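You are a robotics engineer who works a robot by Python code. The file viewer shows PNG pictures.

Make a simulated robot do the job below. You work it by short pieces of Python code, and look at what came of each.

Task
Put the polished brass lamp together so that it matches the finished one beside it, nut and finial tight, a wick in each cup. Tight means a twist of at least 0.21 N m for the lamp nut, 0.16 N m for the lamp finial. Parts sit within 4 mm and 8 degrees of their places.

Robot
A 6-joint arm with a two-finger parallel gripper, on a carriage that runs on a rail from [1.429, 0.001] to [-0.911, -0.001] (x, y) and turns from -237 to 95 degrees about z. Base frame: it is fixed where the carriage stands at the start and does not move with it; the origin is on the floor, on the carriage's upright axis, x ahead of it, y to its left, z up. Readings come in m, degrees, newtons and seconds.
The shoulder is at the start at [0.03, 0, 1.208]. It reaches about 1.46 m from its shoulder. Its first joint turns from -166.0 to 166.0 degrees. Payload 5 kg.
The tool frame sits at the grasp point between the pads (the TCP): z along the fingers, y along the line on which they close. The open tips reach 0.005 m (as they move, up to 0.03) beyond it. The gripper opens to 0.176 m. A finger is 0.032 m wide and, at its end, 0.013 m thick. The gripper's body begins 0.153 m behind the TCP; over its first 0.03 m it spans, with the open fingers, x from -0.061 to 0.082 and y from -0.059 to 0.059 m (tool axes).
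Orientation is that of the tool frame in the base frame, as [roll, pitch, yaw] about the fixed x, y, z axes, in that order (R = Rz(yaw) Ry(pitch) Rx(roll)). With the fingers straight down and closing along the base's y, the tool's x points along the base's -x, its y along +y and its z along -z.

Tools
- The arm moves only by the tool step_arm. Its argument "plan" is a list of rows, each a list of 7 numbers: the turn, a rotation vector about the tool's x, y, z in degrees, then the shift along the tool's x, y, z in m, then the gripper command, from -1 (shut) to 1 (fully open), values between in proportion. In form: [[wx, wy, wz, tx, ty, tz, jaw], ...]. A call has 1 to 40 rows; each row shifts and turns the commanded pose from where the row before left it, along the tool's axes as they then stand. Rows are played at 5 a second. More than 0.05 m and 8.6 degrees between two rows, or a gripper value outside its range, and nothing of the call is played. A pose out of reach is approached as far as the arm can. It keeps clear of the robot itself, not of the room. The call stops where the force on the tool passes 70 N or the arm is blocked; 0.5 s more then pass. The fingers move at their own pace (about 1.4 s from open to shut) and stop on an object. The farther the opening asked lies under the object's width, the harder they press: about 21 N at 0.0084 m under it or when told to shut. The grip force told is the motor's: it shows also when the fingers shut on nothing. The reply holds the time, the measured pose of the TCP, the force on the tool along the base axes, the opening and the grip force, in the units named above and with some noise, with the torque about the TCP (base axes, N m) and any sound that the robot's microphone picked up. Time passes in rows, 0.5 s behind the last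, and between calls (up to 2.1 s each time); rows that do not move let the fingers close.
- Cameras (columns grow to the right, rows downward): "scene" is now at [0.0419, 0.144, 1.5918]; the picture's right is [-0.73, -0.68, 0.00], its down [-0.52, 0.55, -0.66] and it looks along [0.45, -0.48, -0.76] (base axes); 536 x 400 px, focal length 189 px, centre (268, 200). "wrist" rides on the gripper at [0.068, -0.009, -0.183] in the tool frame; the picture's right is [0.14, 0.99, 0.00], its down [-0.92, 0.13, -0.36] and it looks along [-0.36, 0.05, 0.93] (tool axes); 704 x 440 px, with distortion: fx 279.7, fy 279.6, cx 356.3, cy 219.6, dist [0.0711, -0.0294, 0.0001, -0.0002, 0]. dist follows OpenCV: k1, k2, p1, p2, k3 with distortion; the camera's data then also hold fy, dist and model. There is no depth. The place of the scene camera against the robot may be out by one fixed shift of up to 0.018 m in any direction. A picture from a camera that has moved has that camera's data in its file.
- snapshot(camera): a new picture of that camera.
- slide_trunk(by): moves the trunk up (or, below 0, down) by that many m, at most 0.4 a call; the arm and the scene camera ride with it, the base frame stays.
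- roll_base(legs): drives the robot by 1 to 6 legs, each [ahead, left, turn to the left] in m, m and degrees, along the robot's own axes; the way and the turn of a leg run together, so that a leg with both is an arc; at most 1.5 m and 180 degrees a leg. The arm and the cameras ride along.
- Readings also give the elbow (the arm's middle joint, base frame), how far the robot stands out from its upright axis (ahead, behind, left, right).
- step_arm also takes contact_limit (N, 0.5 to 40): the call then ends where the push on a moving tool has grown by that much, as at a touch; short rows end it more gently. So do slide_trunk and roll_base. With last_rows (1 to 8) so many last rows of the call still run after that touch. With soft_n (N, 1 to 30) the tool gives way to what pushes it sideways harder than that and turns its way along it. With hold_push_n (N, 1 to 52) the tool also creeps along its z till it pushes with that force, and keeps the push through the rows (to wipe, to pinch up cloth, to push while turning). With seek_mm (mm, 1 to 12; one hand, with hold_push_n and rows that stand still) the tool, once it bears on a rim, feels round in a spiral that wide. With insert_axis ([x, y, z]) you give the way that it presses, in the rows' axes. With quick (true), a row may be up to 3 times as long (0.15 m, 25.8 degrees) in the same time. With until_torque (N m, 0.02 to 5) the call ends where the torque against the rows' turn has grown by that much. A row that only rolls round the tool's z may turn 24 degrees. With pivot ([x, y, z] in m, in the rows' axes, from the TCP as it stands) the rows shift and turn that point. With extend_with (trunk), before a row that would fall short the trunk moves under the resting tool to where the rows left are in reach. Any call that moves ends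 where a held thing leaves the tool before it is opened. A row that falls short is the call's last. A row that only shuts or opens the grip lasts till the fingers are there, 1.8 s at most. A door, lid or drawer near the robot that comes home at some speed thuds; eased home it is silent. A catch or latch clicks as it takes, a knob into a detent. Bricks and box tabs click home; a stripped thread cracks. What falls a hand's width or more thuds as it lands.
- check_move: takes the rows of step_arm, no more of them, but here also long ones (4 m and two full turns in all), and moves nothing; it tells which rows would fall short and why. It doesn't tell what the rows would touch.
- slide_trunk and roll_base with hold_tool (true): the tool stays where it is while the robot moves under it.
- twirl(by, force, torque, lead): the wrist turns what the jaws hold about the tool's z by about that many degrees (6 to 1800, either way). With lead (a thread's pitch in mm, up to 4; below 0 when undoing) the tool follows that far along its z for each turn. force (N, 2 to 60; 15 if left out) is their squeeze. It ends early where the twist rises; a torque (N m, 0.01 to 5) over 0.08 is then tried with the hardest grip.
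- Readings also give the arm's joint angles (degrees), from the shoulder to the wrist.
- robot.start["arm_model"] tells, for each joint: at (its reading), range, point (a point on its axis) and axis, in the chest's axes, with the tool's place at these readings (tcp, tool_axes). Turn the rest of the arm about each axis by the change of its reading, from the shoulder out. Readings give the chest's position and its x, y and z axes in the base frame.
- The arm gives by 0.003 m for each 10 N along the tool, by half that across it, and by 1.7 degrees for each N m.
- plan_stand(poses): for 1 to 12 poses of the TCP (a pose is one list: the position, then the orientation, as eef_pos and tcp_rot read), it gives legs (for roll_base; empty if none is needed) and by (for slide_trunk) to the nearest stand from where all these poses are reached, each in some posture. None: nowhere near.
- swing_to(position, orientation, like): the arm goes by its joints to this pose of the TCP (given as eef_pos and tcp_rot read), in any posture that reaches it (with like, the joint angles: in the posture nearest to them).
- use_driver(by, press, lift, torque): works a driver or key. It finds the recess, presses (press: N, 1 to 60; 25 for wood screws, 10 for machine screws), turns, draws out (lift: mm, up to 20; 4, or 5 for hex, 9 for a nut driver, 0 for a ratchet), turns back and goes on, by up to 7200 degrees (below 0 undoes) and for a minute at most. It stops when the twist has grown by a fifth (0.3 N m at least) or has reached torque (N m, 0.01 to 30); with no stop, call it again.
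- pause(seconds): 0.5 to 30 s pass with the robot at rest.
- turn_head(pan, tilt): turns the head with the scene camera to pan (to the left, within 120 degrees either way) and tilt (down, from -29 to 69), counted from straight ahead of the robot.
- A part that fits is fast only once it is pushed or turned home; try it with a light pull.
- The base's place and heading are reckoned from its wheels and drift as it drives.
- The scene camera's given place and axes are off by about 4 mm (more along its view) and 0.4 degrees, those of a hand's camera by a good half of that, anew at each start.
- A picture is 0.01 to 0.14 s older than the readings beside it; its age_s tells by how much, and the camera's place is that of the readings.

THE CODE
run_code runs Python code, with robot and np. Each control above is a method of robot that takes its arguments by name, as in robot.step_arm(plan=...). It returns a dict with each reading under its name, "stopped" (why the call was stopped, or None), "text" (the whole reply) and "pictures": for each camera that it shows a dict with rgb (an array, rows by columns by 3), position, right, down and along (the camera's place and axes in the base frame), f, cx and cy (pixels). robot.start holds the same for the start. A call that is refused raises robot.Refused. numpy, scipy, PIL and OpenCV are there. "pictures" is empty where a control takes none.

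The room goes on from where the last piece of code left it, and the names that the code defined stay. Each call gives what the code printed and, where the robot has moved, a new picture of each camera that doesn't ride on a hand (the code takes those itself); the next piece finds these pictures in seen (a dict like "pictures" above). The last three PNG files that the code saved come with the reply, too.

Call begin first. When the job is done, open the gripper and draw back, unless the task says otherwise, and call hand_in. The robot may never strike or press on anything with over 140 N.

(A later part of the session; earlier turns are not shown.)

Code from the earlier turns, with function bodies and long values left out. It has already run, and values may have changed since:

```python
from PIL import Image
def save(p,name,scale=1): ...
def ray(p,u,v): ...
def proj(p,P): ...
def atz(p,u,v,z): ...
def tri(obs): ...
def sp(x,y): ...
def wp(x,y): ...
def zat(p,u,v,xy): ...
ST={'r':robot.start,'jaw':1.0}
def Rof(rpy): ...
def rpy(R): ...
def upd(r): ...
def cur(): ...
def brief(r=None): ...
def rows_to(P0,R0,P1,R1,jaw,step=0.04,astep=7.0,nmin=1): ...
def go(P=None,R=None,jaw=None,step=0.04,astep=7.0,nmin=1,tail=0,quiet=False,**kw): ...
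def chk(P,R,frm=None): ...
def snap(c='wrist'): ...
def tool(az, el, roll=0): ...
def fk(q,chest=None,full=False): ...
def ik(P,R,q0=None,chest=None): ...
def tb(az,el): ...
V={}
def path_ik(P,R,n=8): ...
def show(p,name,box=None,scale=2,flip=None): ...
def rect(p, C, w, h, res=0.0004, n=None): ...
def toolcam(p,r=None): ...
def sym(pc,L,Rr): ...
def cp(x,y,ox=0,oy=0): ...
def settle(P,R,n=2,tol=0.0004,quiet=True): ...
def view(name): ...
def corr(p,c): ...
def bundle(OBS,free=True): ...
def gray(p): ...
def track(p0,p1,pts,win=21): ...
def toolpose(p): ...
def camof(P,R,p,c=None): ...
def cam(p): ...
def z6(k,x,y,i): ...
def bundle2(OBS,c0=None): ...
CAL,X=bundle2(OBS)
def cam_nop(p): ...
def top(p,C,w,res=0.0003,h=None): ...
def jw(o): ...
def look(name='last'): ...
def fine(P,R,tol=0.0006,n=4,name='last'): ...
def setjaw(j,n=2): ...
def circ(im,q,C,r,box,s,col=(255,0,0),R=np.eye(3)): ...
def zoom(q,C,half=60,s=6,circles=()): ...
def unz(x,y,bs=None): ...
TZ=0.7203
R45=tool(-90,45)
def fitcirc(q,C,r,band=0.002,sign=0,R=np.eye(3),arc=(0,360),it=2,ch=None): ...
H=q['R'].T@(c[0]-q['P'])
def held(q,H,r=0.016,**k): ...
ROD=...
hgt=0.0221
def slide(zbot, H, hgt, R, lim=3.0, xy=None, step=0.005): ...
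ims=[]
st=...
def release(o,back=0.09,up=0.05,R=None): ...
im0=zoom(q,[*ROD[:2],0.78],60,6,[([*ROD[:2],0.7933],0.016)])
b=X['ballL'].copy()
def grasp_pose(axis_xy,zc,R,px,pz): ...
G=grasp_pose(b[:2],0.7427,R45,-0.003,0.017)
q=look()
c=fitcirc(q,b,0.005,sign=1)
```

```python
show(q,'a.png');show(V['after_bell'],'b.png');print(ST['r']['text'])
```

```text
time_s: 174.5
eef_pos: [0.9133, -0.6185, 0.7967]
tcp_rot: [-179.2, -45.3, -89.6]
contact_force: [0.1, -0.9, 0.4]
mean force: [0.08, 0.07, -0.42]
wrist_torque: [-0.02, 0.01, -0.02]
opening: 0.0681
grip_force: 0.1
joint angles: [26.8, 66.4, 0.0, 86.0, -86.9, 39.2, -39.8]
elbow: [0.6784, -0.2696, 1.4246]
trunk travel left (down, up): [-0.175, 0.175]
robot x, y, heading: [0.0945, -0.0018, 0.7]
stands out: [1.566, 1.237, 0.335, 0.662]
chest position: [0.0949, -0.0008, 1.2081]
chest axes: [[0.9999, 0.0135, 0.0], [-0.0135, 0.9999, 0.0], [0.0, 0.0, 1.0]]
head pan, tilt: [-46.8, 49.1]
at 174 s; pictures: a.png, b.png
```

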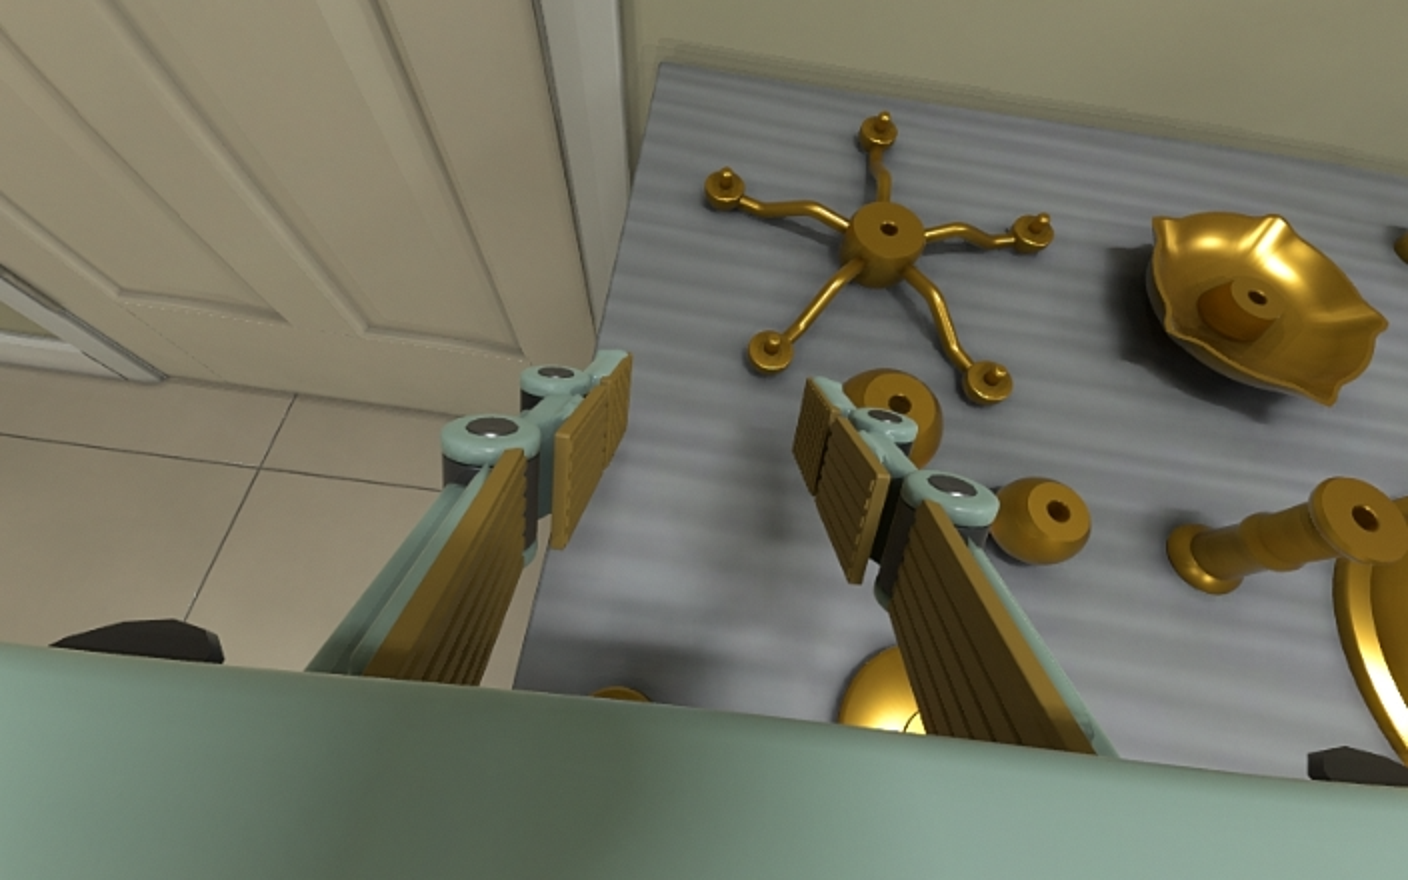

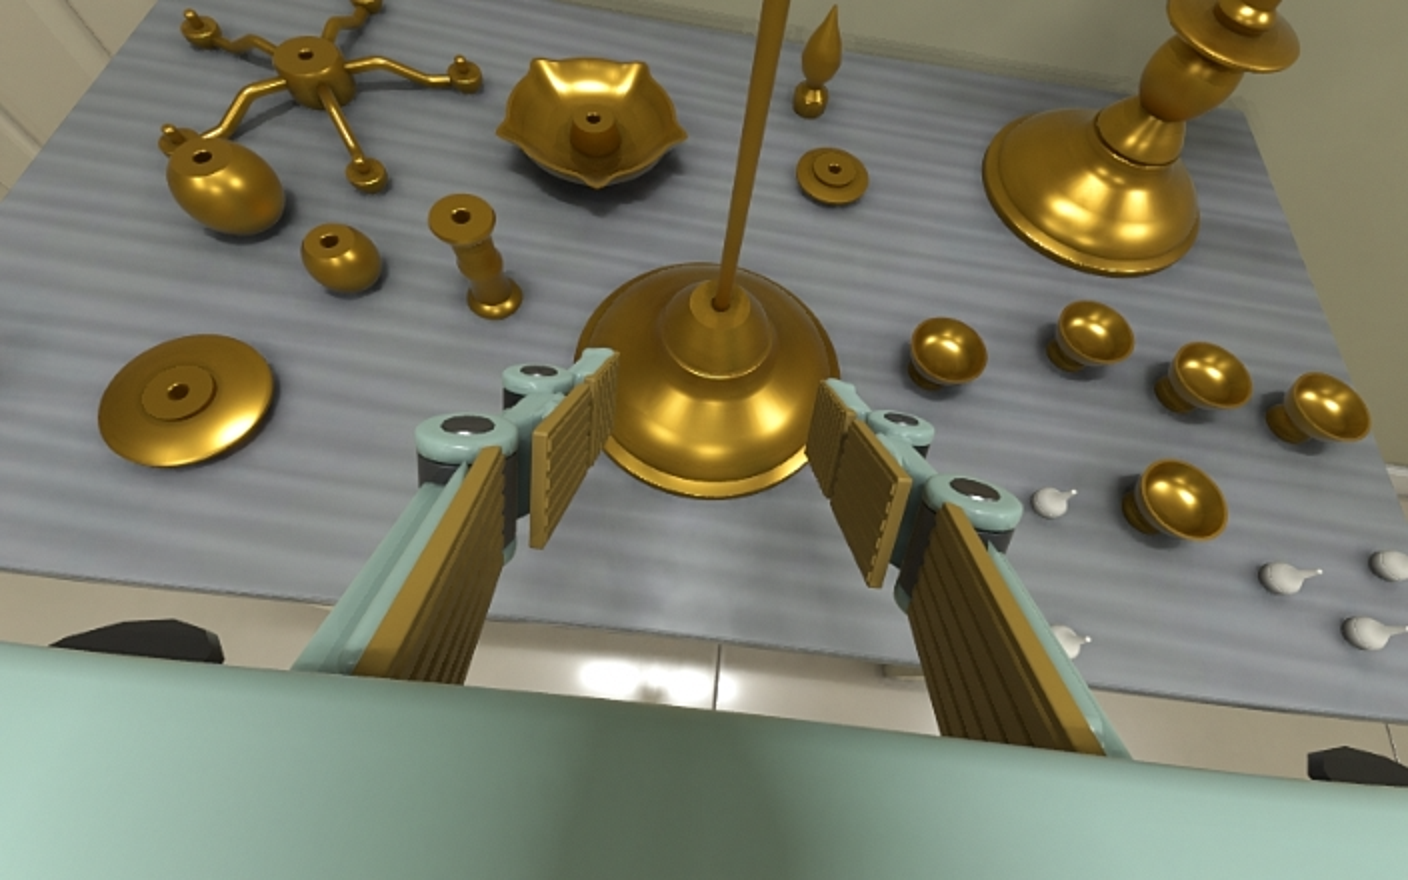

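```python
b=atz(q,900/2-.25,403/2-.25,0.7651);print(b,atz(V['after_bellc'],203/2-.25,157/2-.25,0.7651))
go([0.90,-0.615,0.87],R45,step=0.02)
go([b[0],b[1]+0.03,0.87],R45,step=0.02);q=look()
for n,C in dict(X,ballL=b).items():
    if n in('ballL','ballS','saucer','spider','spoolT','dish'):
        c=fitcirc(q,C,0.005,sign=1);print(n,c,np.round((c[0]-C)*1e3,1))
show(q,'a.png')
```

```text
[ 0.8327 -0.6575  0.7651] [ 0.8324 -0.6586  0.7651]
pos [0.8993, -0.6149, 0.8702] rot [-179.9, -44.9, -90.0] F [0.6, -0.4, -1.1] T [-0.11, 0.01, 0.0] open 0.0681 grip 0.0 J [27.0, 60.3, 0.0, 89.6, -82.6, 39.6, -44.6] stop None 
pos [0.8343, -0.6279, 0.8696] rot [-179.9, -45.0, -90.0] F [1.1, 0.1, -0.6] T [-0.02, -0.04, -0.01] open 0.0681 grip 0.0 J [29.8, 57.9, 0.0, 97.7, -92.0, 38.1, -35.6] stop None 
ballL (array([ 0.8333, -0.6572,  0.7651]), 0.00486, 0.07) [0.6 0.3 0. ]
ballS (array([ 0.7591, -0.6236,  0.7499]), 0.00499, 0.06) [-0.3  1.3  0. ]
dish (array([ 0.6318, -0.762 ,  0.7494]), 0.00468, 0.13) [0.1 2.1 0. ]
saucer (array([ 0.8079, -0.5277,  0.7347]), 0.00483, 0.42) [-0.8 -2.2  0. ]
spider (array([ 0.8298, -0.7766,  0.7472]), 0.00436, 0.1) [-0.1  2.7  0. ]
spoolT (array([ 0.672 , -0.6212,  0.7905]), 0.00495, 0.12) [-0.2  1.5  0. ]
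at 177 s; pictures: scene, a.png
```

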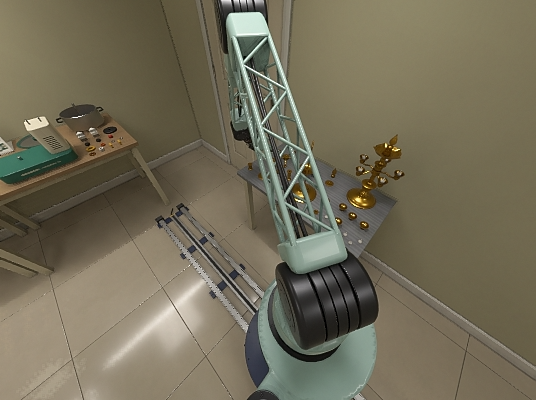

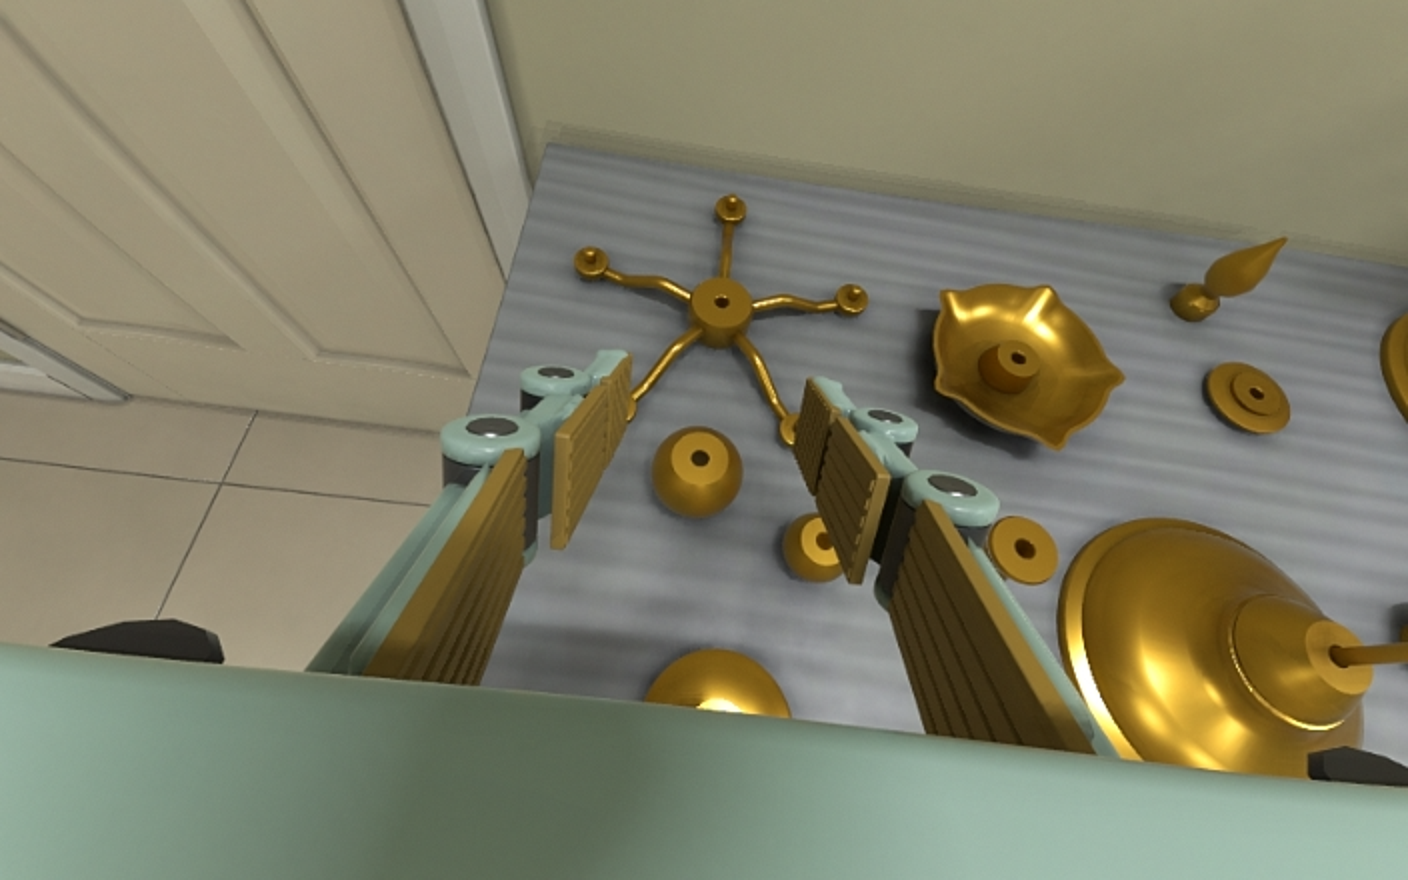

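```python
pc=camof(np.zeros(3),np.eye(3),q)
def onx(u,x): o,d=ray(pc,u[0]/2-.25,u[1]/2-.25);return o+d*(x-o[0])/d[0]
for n,u,x in [('k1L',(556,373),.018),('k1R',(883,416),.018),('k1Lout',(521,378),.017),('k1Rout',(917,426),.017),('k2L',(492,427),.019),('k2R',(953,486),.019),('k2Lout',(442,436),.018),('k2Rout',(998,502),.018),('tipL',(632,355),.016),('tipR',(808,379),.016),('tipRfar',(793,451),-.016),('tipLout',(598,352),.013),('midL rear',(568,432),.016),('midR rear',(877,476),.016),('midR rear far',(850,580),-.016)]:
    print(n,onx(u,x))
def finger_pts(o):
    pts=[]
    for s in(-1,1):
        for z in np.arange(0.03,-0.075,-0.003):
            for x in np.linspace(-.016,.016,9):
                for y in (0,0.007,0.013 if z>-0.005 else 0.02): pts.append([x,s*(o/2+y),z])
        for zc,yc,r in((-0.012,0.0165,0.012),(-0.066,0.02,0.013)):
            for t in np.linspace(0,2*np.pi,16):
                for x in(-.019,0,.019): pts.append([x,s*(o/2+yc+r*np.cos(t)),zc+r*np.sin(t)])
    return np.array(pts)
def clear(P,R,o,obst):
    W=finger_pts(o)@R.T+P;out={}
    for n,(x,y,r,zt) in obst.items():
        dr=np.hypot(W[:,0]-x,W[:,1]-y)-r;dz=W[:,2]-zt
        out[n]=round(float(np.where((dr<0)&(dz<0),np.maximum(dr,dz),np.hypot(np.maximum(dr,0),np.maximum(dz,0))).min())*1e3,1)
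    return out
ob=dict(ballS=(0.759,-0.625,0.0195,0.75),e1=(0.886,-0.701,0.013,0.735),p1=(0.886,-0.701,0.004,0.746),e2=(0.774,-0.701,0.013,0.735),p2=(0.774,-0.701,0.004,0.746))
b=np.array([0.8328,-0.6578,0.7651])
for az in(-90,-97,-105,-112):
    R=tool(az,45);print(az,clear(grasp_pose(b[:2],0.7427,R,-0.003,0.017),R,0.063,ob))
```

```text
k1L [ 0.018  -0.0508 -0.021 ]
k1R [ 0.018   0.051  -0.0208]
k1Lout [ 0.017  -0.0591 -0.0276]
k1Rout [ 0.017   0.0612 -0.0236]
k2L [ 0.019  -0.0512 -0.0725]
k2R [ 0.019   0.0516 -0.0729]
k2Lout [ 0.018  -0.0591 -0.0783]
k2Rout [ 0.018   0.0605 -0.0763]
tipL [ 0.016  -0.0336  0.0239]
tipR [0.016  0.0348 0.0234]
tipRfar [-0.016   0.0356  0.0275]
tipLout [ 0.013  -0.0482  0.0337]
midL rear [ 0.016  -0.0373 -0.0624]
midR rear [ 0.016   0.0372 -0.0654]
midR rear far [-0.016   0.0386 -0.0619]
-90 {'ballS': -1.6, 'e1': 15.0, 'p1': 18.4, 'e2': 17.0, 'p2': 21.1}
-97 {'ballS': -0.6, 'e1': 12.4, 'p1': 15.4, 'e2': 19.8, 'p2': 24.8}
-105 {'ballS': 6.6, 'e1': 10.3, 'p1': 14.9, 'e2': 24.5, 'p2': 30.4}
-112 {'ballS': 11.3, 'e1': 9.5, 'p1': 17.0, 'e2': 29.0, 'p2': 35.5}
at 177 s; pictures: none, as the robot has not moved
```

```python
Rg=tool(-110,45)
G=grasp_pose(b[:2],0.7427,Rg,-0.003,0.017)
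go(G+[0,0,0.045],Rg,jaw=jw(0.064),step=0.02);q=look()
c=fitcirc(q,b,0.005,sign=1);c2=fitcirc(q,c[0],0.0135,band=0.003);print(c,c2)
assert np.linalg.norm(c[0]-b)<0.003
b=(b+c2[0])/2;G=grasp_pose(b[:2],0.7427,Rg,-0.003,0.017)
r=go(G+[0,0,0.002],Rg,step=0.004,contact_limit=3)
q=fine(G,Rg,tol=0.001,n=2)
c2=fitcirc(q,b,c2[1]);print(c2,'in tool',q['R'].T@(c2[0]-q['P']))
Image.fromarray(zoom(q,b,90,6,[(c2[0],0.005),(c2[0],c2[1])])).save('a.png')
```

```text
pos [0.8354, -0.6484, 0.8021] rot [-179.9, -45.1, -110.1] F [0.3, -0.2, -0.8] T [0.05, -0.03, -0.06] open 0.0641 grip 0.1 J [29.1, 67.5, 0.0, 81.2, -68.3, 49.1, -42.9] stop None 
(array([ 0.8334, -0.6573,  0.7651]), 0.00494, 0.06) (array([ 0.8334, -0.6575,  0.7651]), 0.01568, 0.09)
pos [0.8369, -0.6497, 0.7594] rot [-179.9, -45.1, -110.0] F [0.3, 0.3, -0.6] T [0.03, 0.0, -0.01] open 0.0641 grip 0.0 J [29.2, 70.7, 0.0, 79.5, -69.7, 48.4, -41.0] stop None 
fine err mm [-0.1  1.6 -0.9] deg 0.07 tries 2
(array([ 0.8332, -0.6572,  0.7651]), 0.01564, 0.06) in tool [ 0.0142 -0.0006  0.0012]
at 184 s; pictures: scene, a.png
```

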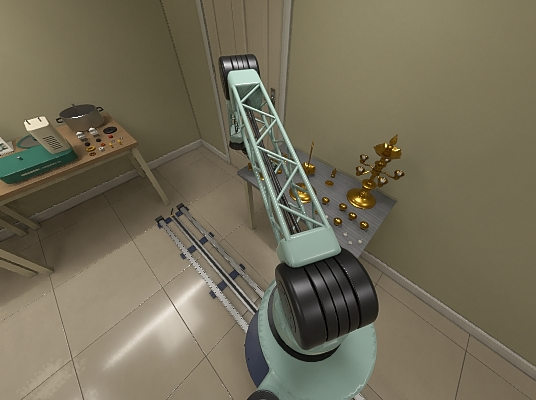

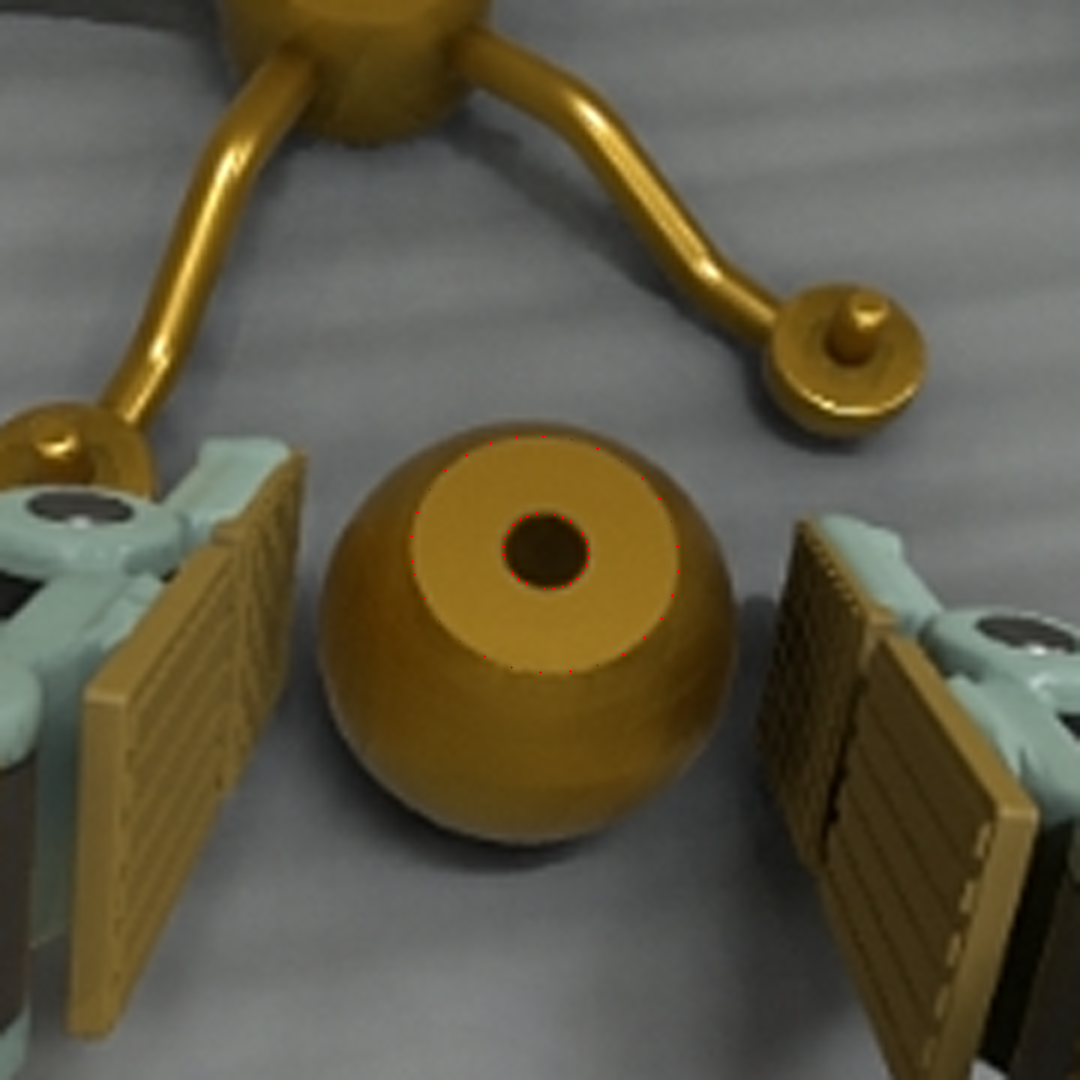

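```python
def grab(b,rtop,R,lift=0.008,**k):
    setjaw(-1,3);q=look('g0')
    c=fitcirc(q,b,rtop,**k);H=q['R'].T@(c[0]-q['P']);print(c,'H',H)
    ST['up']=q['R'].T@np.array([0,0,1.])
    go(q['P']+[0,0,lift],R,step=0.003,quiet=True)
    q=look('g1');held(q,H,c[1],**k)
    return q,H,c[1]
def rodcheck(q,s=10):
    c=fitcirc(q,ROD,0.0029,band=0.0016,sign=-1);print('rod seen',c,np.round((c[0]-ROD)*1e3,1))
    return zoom(q,ROD,30,s,[(ROD,0.0029)])
q,H,rt=grab(b,0.0156,Rg);hgt=0.7651-TZ
go(q['P']+[0,0.0,0.10],Rg,step=0.02)
go([0.72,-0.53,1.15],R45,step=0.03)
T=np.array([ROD[0],ROD[1],ROD[2]+hgt])-R45@H
go(T+[0,0.065,0.005],R45,step=0.02)
q=look('pre');held(q,H,rt)
Image.fromarray(np.hstack([rodcheck(q),zoom(q,q['P']+q['R']@H,60,5)])).save('a.png')
```

```text
pos [0.836, -0.6467, 0.7567] rot [179.4, -45.0, -109.5] F [-0.3, -0.7, 0.0] T [-0.02, 0.06, 0.01] open 0.0527 grip 20.8 J [29.0, 70.9, 0.0, 79.4, -69.3, 48.5, -41.4] stop None 
(array([ 0.832 , -0.6574,  0.7651]), 0.0157, 0.06) H [0.014  0.0005 0.002 ]
held shift mm [0.   0.02 0.  ] r 0.0157 res 0.07 open 0.0527 F [0.2, 0.23, -6.02]
pos [0.8367, -0.6466, 0.8649] rot [-179.7, -44.8, -110.1] F [0.1, -0.4, -5.6] T [0.15, -0.01, 0.01] open 0.0527 grip 20.9 J [29.1, 62.7, 0.0, 83.3, -66.1, 49.7, -46.2] stop None 
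pos [0.7187, -0.5305, 1.1505] rot [179.7, -44.9, -89.8] F [-0.6, -1.4, -6.7] T [0.07, 0.02, -0.01] open 0.0527 grip 20.1 J [27.1, 29.7, 0.0, 116.1, -77.8, 40.5, -51.1] stop None 
pos [0.5304, -0.5116, 1.1244] rot [180.0, -44.9, -89.9] F [-1.3, -0.5, -5.6] T [0.12, 0.03, -0.04] open 0.0527 grip 20.7 J [35.0, 22.7, 0.0, 138.0, -103.9, 36.9, -26.9] stop None 
held shift mm [-0.  0.  0.] r 0.0157 res 0.07 open 0.0527 F [-0.04, -0.6, -6.09]
rod seen (array([ 0.5294, -0.5887,  1.0852]), 0.00275, 0.04) [0.2 0.2 0. ]
at 195 s; pictures: scene, a.png
```

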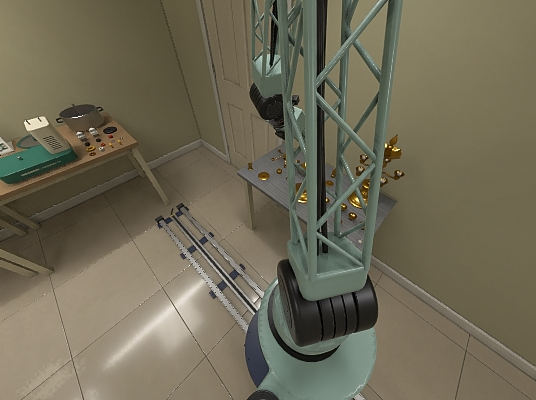

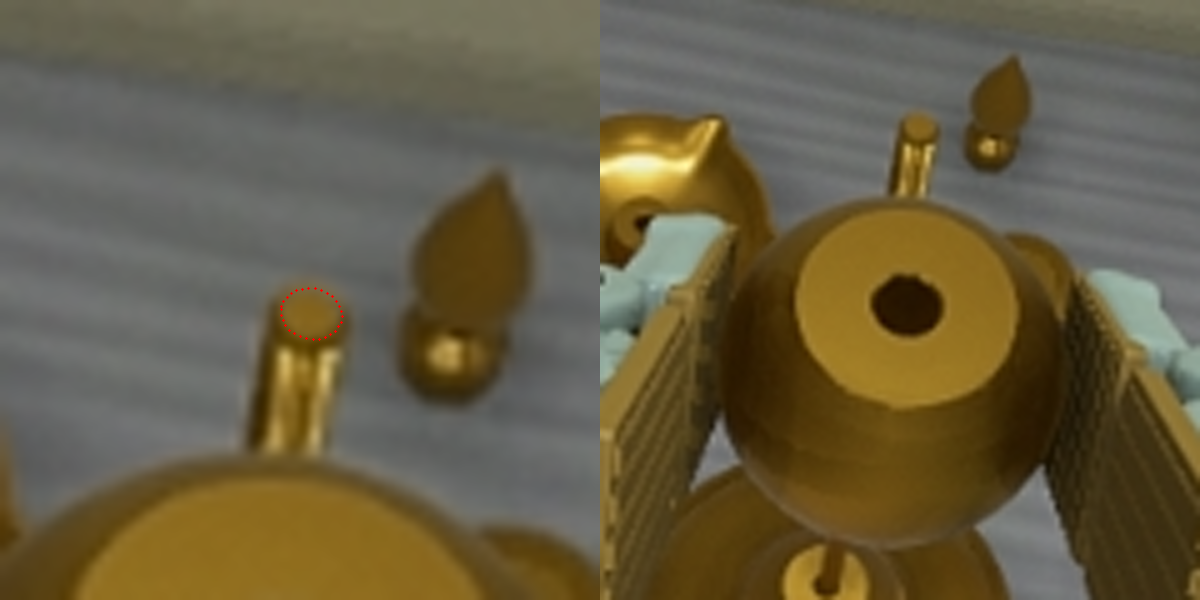

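```python
def thread(H,hgt,R,depth,rt,lim=2.5,**k):
    T=np.array([ROD[0],ROD[1],ROD[2]+hgt])-R@H
    P,_=cur()
    if P[2]<T[2]+0.012: go([P[0],P[1],T[2]+0.015],R,step=0.01,quiet=True)
    go(T+[0,0,0.012],R,step=0.01,quiet=True)
    fine(T+[0,0,0.005],R,tol=0.0009,n=3)
    q,st=slide(ROD[2]-depth,H,hgt,R,lim=lim,step=0.002)
    held(q,H,rt,**k);return q,st
q,st=thread(H,hgt,R45,0.05,rt)
Image.fromarray(zoom(q,q['P']+q['R']@H,70,7,[(ROD,0.0028)])).save('a.png')
```

```text
fine err mm [ 0.   0.6 -0.7] deg 0.14 tries 1
bottom z 1.0404 xy err [-0.1  0.5] F [0.17, 0.1, -6.02] open 0.0527 STOP []
held shift mm [ 0.01 -0.01  0.  ] r 0.0157 res 0.07 open 0.0527 F [0.17, 0.1, -6.02]
at 206 s; pictures: scene, a.png
```

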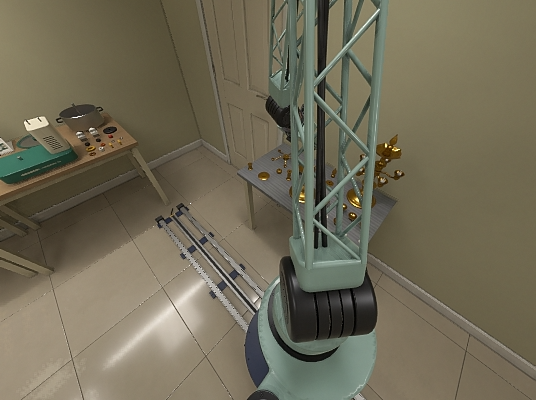

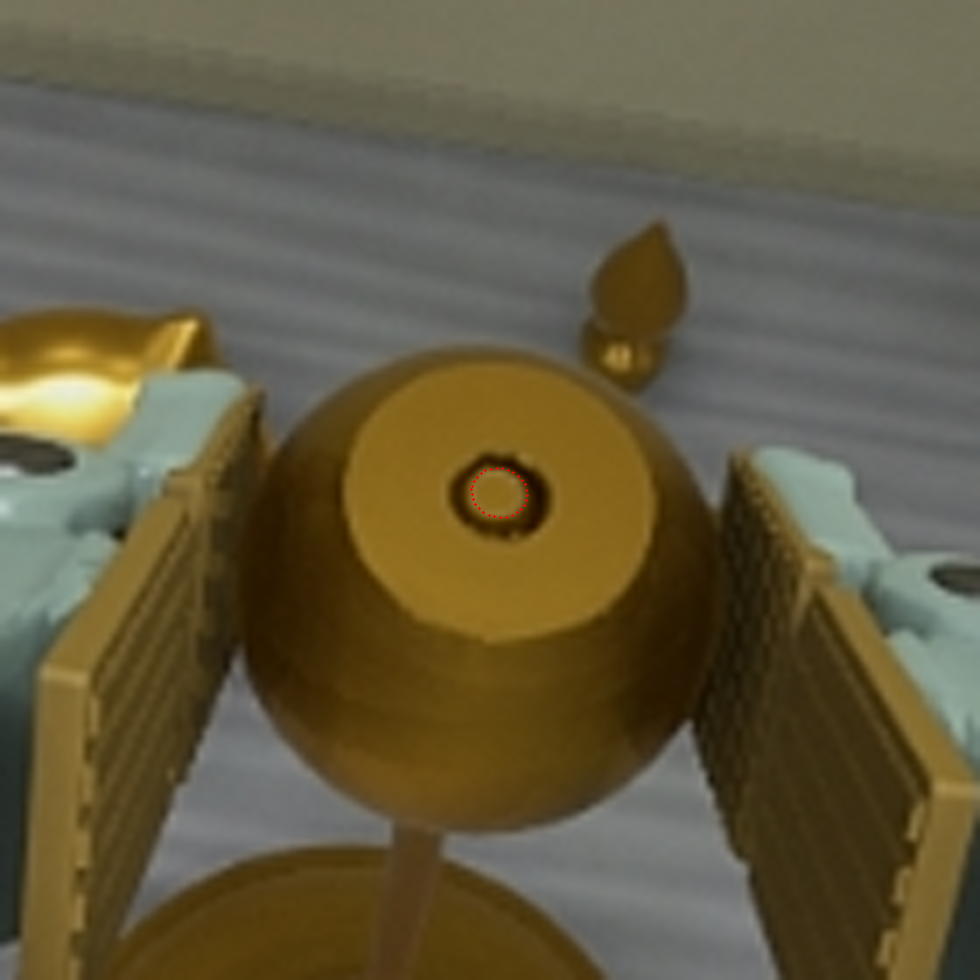

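```python
def down_to(zseat,H,hgt,R,rt,**k):
    for i in range(10):
        P,R0=cur();zb=(P+R0@H)[2]-hgt
        if zb<zseat+0.010: break
        q,st=slide(max(zseat+0.007,zb-0.085),H,hgt,R,lim=3.5)
        F=ST['r']['mean force']
        if np.hypot(F[0],F[1])>4: print('side force');return q,False
    else: return q,False
    q,st=slide(zseat-0.006,H,hgt,R,lim=3.5,step=0.001);held(q,H,rt,**k)
    return q,bool(st)
q,ok=down_to(0.7933,H,hgt,R45,rt);print(ok)
show(q,'a.png')
```

```text
bottom z 0.9887 xy err [-1.4 -0.3] F [0.31, 0.46, -6.43] open 0.0527 STOP []
bottom z 0.9045 xy err [-0.1 -0.5] F [-0.82, 0.31, -6.34] open 0.0527  []
bottom z 0.8601 xy err [1.2 0.3] F [-3.12, -0.2, -6.02] open 0.0527 STOP []
bottom z 0.8015 xy err [-0.3 -0.1] F [-0.44, 0.04, -6.38] open 0.0527  []
bottom z 0.7925 xy err [-0.  -0.8] F [-0.01, 0.46, -5.96] open 0.0527 STOP []
held shift mm [0.1  0.13 0.  ] r 0.01569 res 0.07 open 0.0527 F [-0.01, 0.46, -5.96]
True
at 224 s; pictures: scene, a.png
```

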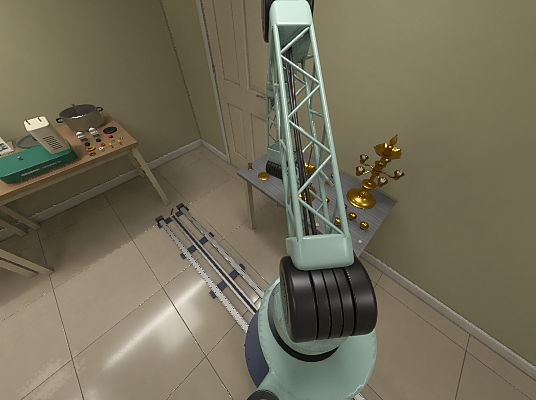

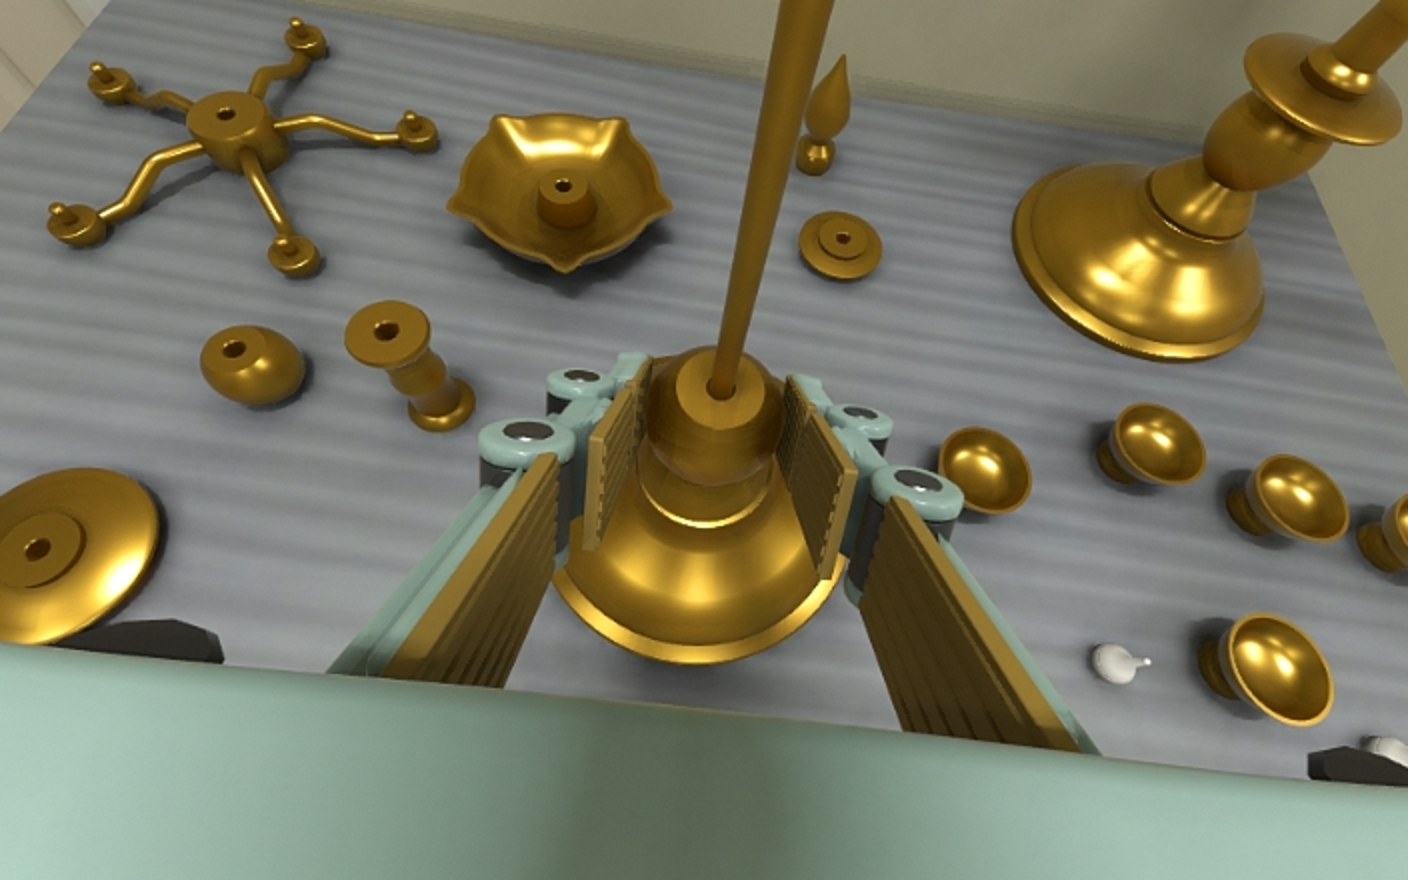

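```python
release(0.072)
q=look('after_ballL');print(fitcirc(q,[*ROD[:2],0.8375],0.0156))
b=X['saucer'].copy()
go([0.78,-0.49,0.90],R45,jaw=jw(0.092))
G=np.array([b[0],b[1]+0.0075,TZ+0.031])
go(G+[0,0,0.025],R45,step=0.02);q=look()
c=fitcirc(q,b,0.005,sign=1);c2=fitcirc(q,c[0],0.016);c3=fitcirc(q,[*c[0][:2],0.7265],0.039,ch=[-1,0,1]);print(c,c2,c3)
Image.fromarray(zoom(q,b,90,6,[(b,0.005),(b,0.016),(c3[0],c3[1])])).save('a.png')
```

```text
pos [0.531, -0.5784, 0.8287] rot [-179.8, -45.1, -90.2] F [0.7, 0.4, -0.2] T [-0.01, -0.02, 0.0] open 0.0724 grip 0.0 J [41.0, 55.8, 0.0, 133.5, -136.4, 51.5, 9.3] stop None 
pos [0.5305, -0.489, 0.8812] rot [-179.7, -45.1, -90.3] F [-0.2, 0.8, 0.1] T [0.01, 0.01, 0.03] open 0.0724 grip 0.0 J [32.8, 50.8, 0.0, 141.3, -130.8, 52.4, 13.2] stop None 
(array([ 0.5295, -0.5905,  0.8375]), 0.01599, 0.27)
pos [0.7796, -0.4908, 0.8993] rot [179.5, -44.7, -90.1] F [0.3, 0.8, 0.4] T [0.03, 0.02, -0.02] open 0.0923 grip 0.1 J [22.1, 51.6, 0.0, 112.9, -94.0, 41.3, -22.9] stop None 
pos [0.811, -0.518, 0.7751] rot [179.9, -45.3, -89.9] F [-0.4, -0.3, 0.2] T [-0.01, -0.03, 0.03] open 0.0923 grip 0.0 J [23.2, 63.3, 0.0, 104.7, -100.2, 41.9, -16.8] stop None 
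(array([ 0.8085, -0.5242,  0.7347]), 0.00505, 0.07) (array([ 0.8086, -0.5238,  0.7347]), 0.01637, 0.15) (array([ 0.8084, -0.5252,  0.7265]), 0.04024, 0.08)
at 232 s; pictures: scene, a.png
```

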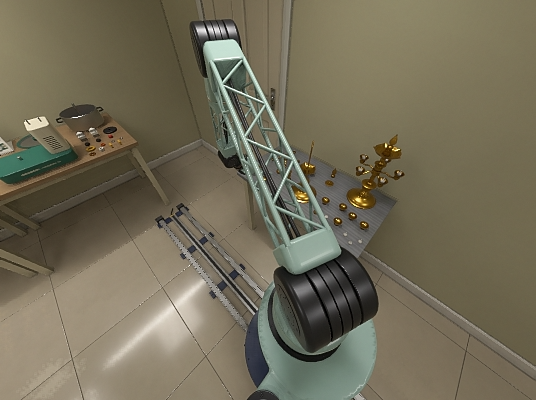

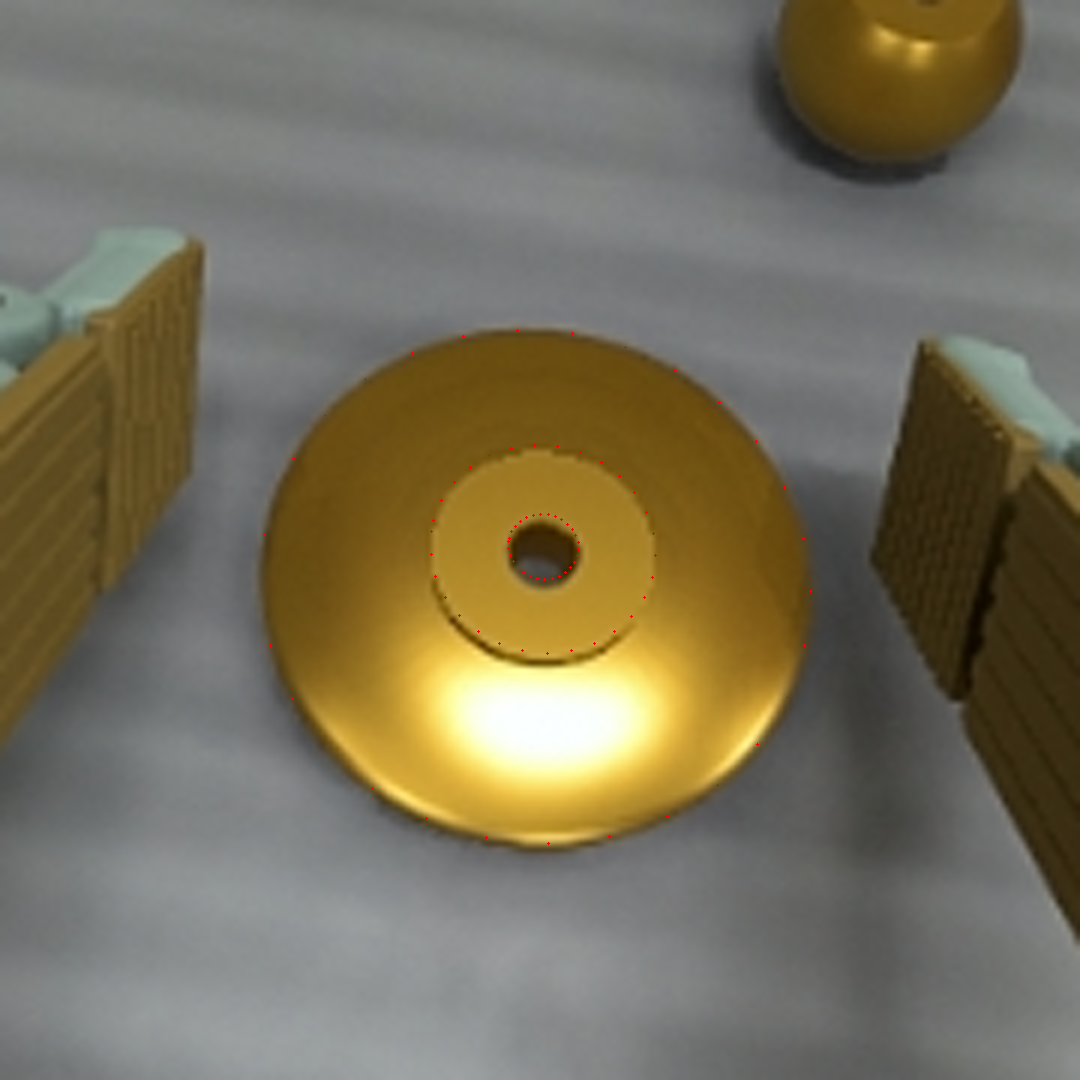

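```python
b=np.array([0.8085,-0.5248,0.7347]);G=np.array([b[0],b[1]+0.008,TZ+0.031])
go(G+[0,0,0.006],R45,jaw=jw(0.089),step=0.005,quiet=True);q=fine(G+[0,0,0.005],R45,tol=0.0009,n=2)
r=go(G+[0,0,-0.005],R45,step=0.001,contact_limit=2.0)
q=look();print(q['P'],G,ST['r'].get('mean force'));c=fitcirc(q,b,0.005,sign=1);print(c,(c[0]-q['P'])*1e3)
assert r['stopped'] and abs(c[0][0]-q['P'][0])<0.003 and abs(c[0][1]-q['P'][1]+0.008)<0.0025
q,H,rt=grab(b,0.005,R45,sign=1);hgt=0.7347-TZ
upd(robot.pause(seconds=3));q=look();held(q,H,rt,sign=1)
C=q['P']+q['R']@H
Image.fromarray(zoom(q,C,90,6,[(C,0.005),(C,0.016),(C-[0,0,0.007],0.040)])).save('a.png')
```

```text
fine err mm [ 0.2 -0.4  0.1] deg 0.33 tries 2
pos [0.809, -0.5167, 0.7508] rot [179.7, -44.8, -90.0] F [-0.1, -0.3, 0.1] T [0.02, 0.02, 0.01] open 0.0892 grip 0.0 J [23.2, 65.1, 0.0, 104.0, -100.8, 41.7, -15.6] stop stopped in row 8: the force on the tool changed by as much as was asked; the commanded pose now lies on the row's line, as far along as the tool got 
[ 0.8082 -0.5169  0.7508] [ 0.8085 -0.5168  0.7513] [-0.19, -0.14, 0.56]
(array([ 0.8084, -0.5245,  0.7347]), 0.00508, 0.07) [  0.2233  -7.6365 -16.1451]
pos [0.8082, -0.5169, 0.7508] rot [179.8, -44.8, -90.1] F [-0.6, 0.0, 1.8] T [-0.02, 0.03, 0.01] open 0.0796 grip 20.5 J [23.2, 65.0, 0.0, 104.0, -100.8, 41.7, -15.5] stop None 
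(array([ 0.8076, -0.5245,  0.7347]), 0.0051, 0.07) H [-0.0064  0.0006  0.0172]
held shift mm [-0.02 -0.11  0.  ] r 0.00508 res 0.07 open 0.0796 F [-0.38, -0.14, -2.67]
held shift mm [-0.  -0.1  0. ] r 0.00509 res 0.07 open 0.0796 F [-0.34, 0.1, -2.84]
at 245 s; pictures: scene, a.png
```

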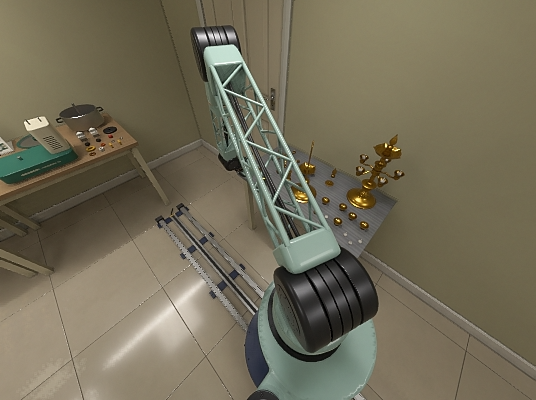

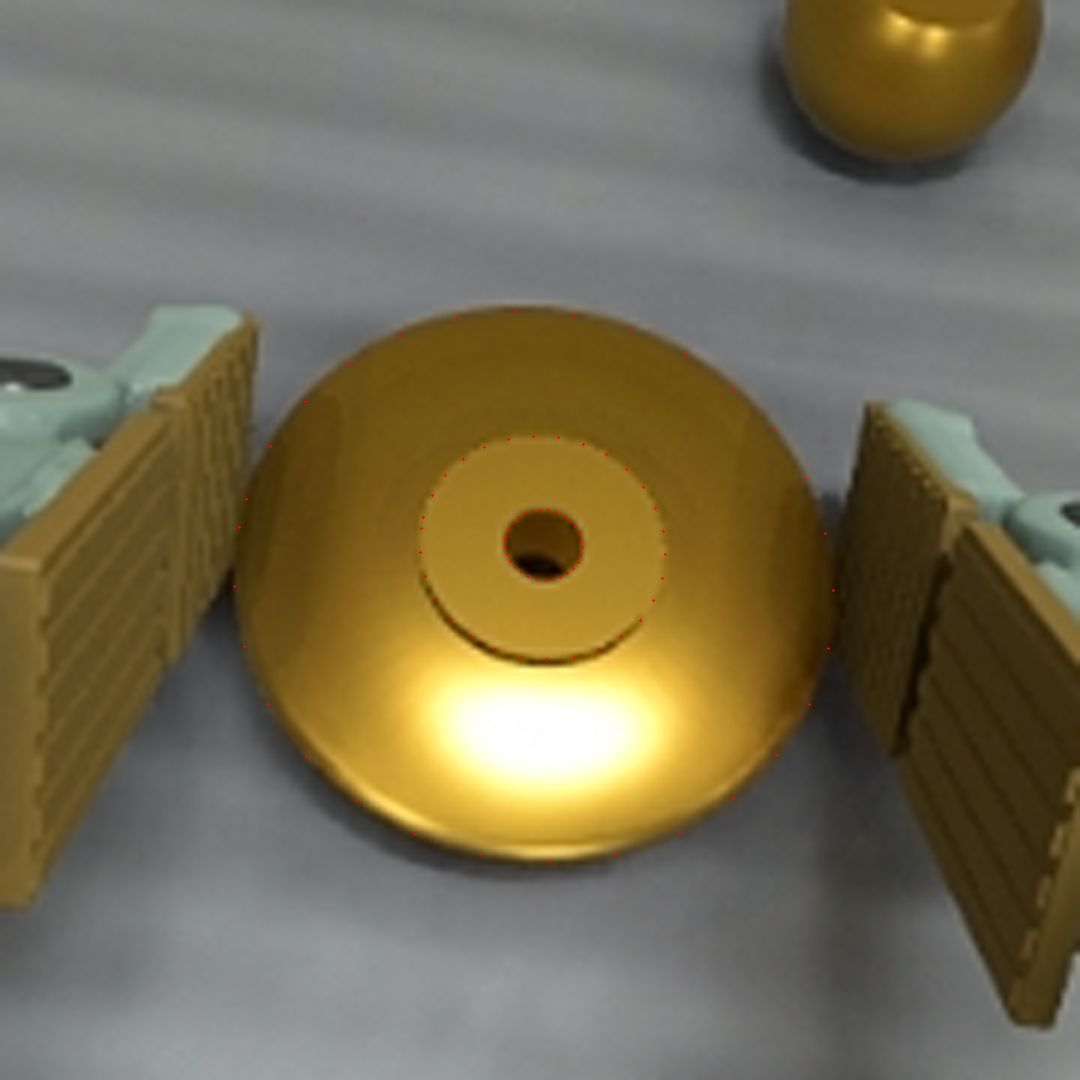

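```python
go([0.80,-0.51,0.92],R45,step=0.02,quiet=True)
go([0.70,-0.505,1.13],R45,step=0.025,quiet=True)
T=np.array([ROD[0],ROD[1],ROD[2]+hgt])-R45@H
go(T+[0,0.075,0.005],R45,step=0.02)
q=look('pre');held(q,H,rt,sign=1)
im0=rodcheck(q);c=fitcirc(q,ROD,0.0029,band=0.0016,sign=-1)
if np.linalg.norm(c[0]-ROD)<0.0013 and c[2]<0.15:
    q,st=thread(H,hgt,R45,0.02,rt,lim=3.0,sign=1)
Image.fromarray(np.hstack([im0,zoom(q,q['P']+q['R']@H,60,5)])).save('a.png')
```

```text
pos [0.5308, -0.5075, 1.1225] rot [-180.0, -44.8, -90.2] F [-0.7, -0.5, -3.7] T [0.06, 0.02, -0.03] open 0.0796 grip 20.7 J [34.7, 22.9, 0.0, 138.4, -104.0, 37.1, -26.1] stop None 
held shift mm [0.04 0.04 0.  ] r 0.00517 res 0.07 open 0.0796 F [-0.04, 0.29, -2.85]
rod seen (array([ 0.5302, -0.5889,  1.0852]), 0.00277, 0.07) [1.  0.1 0. ]
fine err mm [ 1.4 -0.1  0.5] deg 0.35 tries 3
bottom z 1.0654 xy err [-1.2 -0.3] F [-0.12, -0.15, -2.45] open 0.0796  []
held shift mm [ 0.12 -0.16  0.  ] r 0.00525 res 0.14 open 0.0796 F [-0.12, -0.15, -2.45]
at 262 s; pictures: scene, a.png
```

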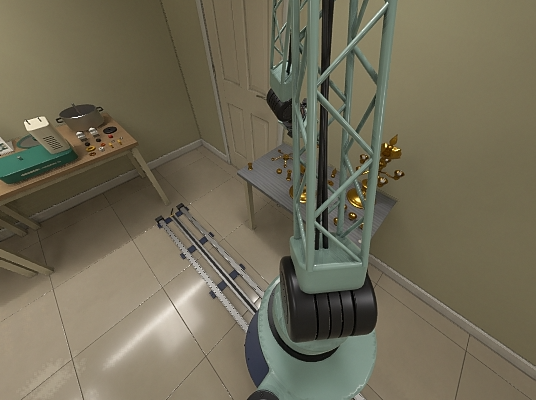

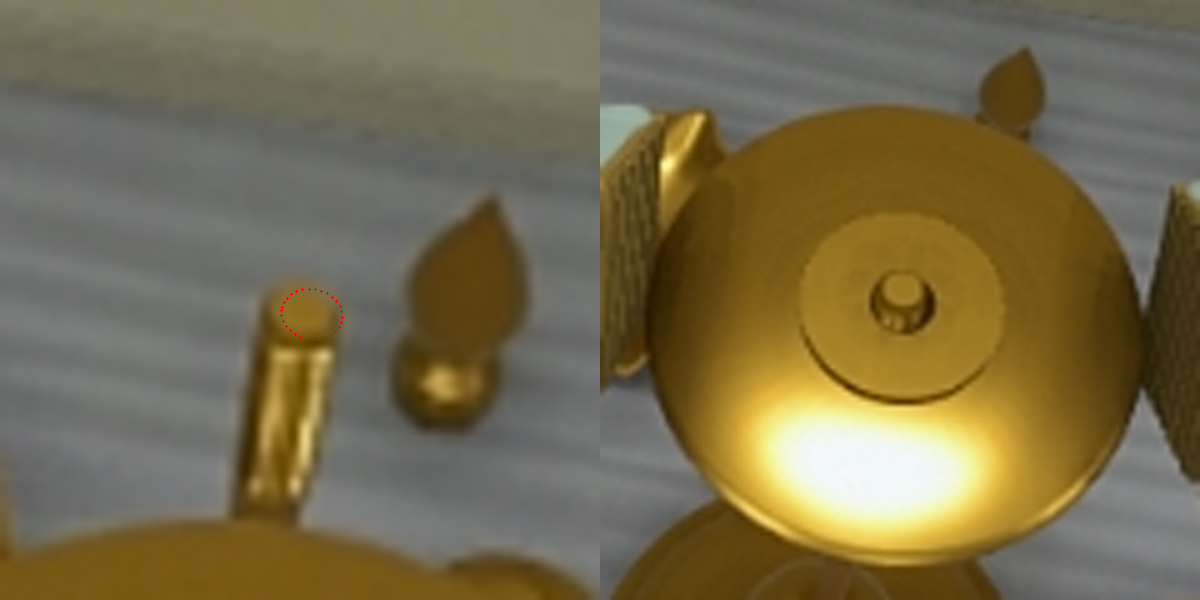

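```python
ROD[:2]=[0.5294,-0.5890]
q,ok=down_to(0.8375,H,hgt,R45,0.016);print(ok)
zb=(q['P']+q['R']@H)[2]-hgt
im0=zoom(q,q['P']+q['R']@H,70,5)
if ok and abs(zb-0.8375)<0.002:
    release(0.10)
    q=look('after_saucer');print(fitcirc(q,[*ROD[:2],0.852],0.016))
Image.fromarray(np.hstack([im0,zoom(q,[*ROD[:2],0.83],70,5)])).save('a.png')
```

```text
bottom z 0.9804 xy err [0.7 0.2] F [-2.73, 0.01, -2.79] open 0.0796 STOP []
bottom z 0.9723 xy err [ 0.3 -0. ] F [-0.89, 0.43, -3.35] open 0.0796 STOP []
bottom z 0.8932 xy err [1.4 0. ] F [-1.02, 0.62, -2.79] open 0.0796 STOP []
bottom z 0.8736 xy err [0.1 0. ] F [-0.76, 1.14, -3.0] open 0.0796 STOP []
bottom z 0.8703 xy err [ 0.4 -0.8] F [-0.74, 1.03, -3.23] open 0.0796 STOP []
bottom z 0.8465 xy err [-0.2 -1.3] F [0.31, -0.24, -2.95] open 0.0796  []
bottom z 0.8364 xy err [-0.4  1.6] F [0.04, -0.06, -3.07] open 0.0796 STOP []
held shift mm [0.17 0.5  0.  ] r 0.01641 res 0.14 open 0.0796 F [0.04, -0.06, -3.07]
True
pos [0.53, -0.5806, 0.8673] rot [179.9, -45.2, -90.3] F [-0.2, -0.4, -0.9] T [-0.01, -0.01, 0.01] open 0.1 grip 0.0 J [41.0, 51.7, 0.0, 134.3, -133.9, 49.2, 6.0] stop None 
pos [0.5291, -0.4908, 0.919] rot [179.8, -44.9, -90.0] F [0.4, -0.6, -1.2] T [-0.03, 0.04, -0.03] open 0.1 grip 0.1 J [32.9, 46.0, 0.0, 141.7, -127.8, 49.4, 8.5] stop None 
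(array([ 0.529 , -0.5878,  0.852 ]), 0.01596, 0.15)
at 287 s; pictures: scene, a.png
```

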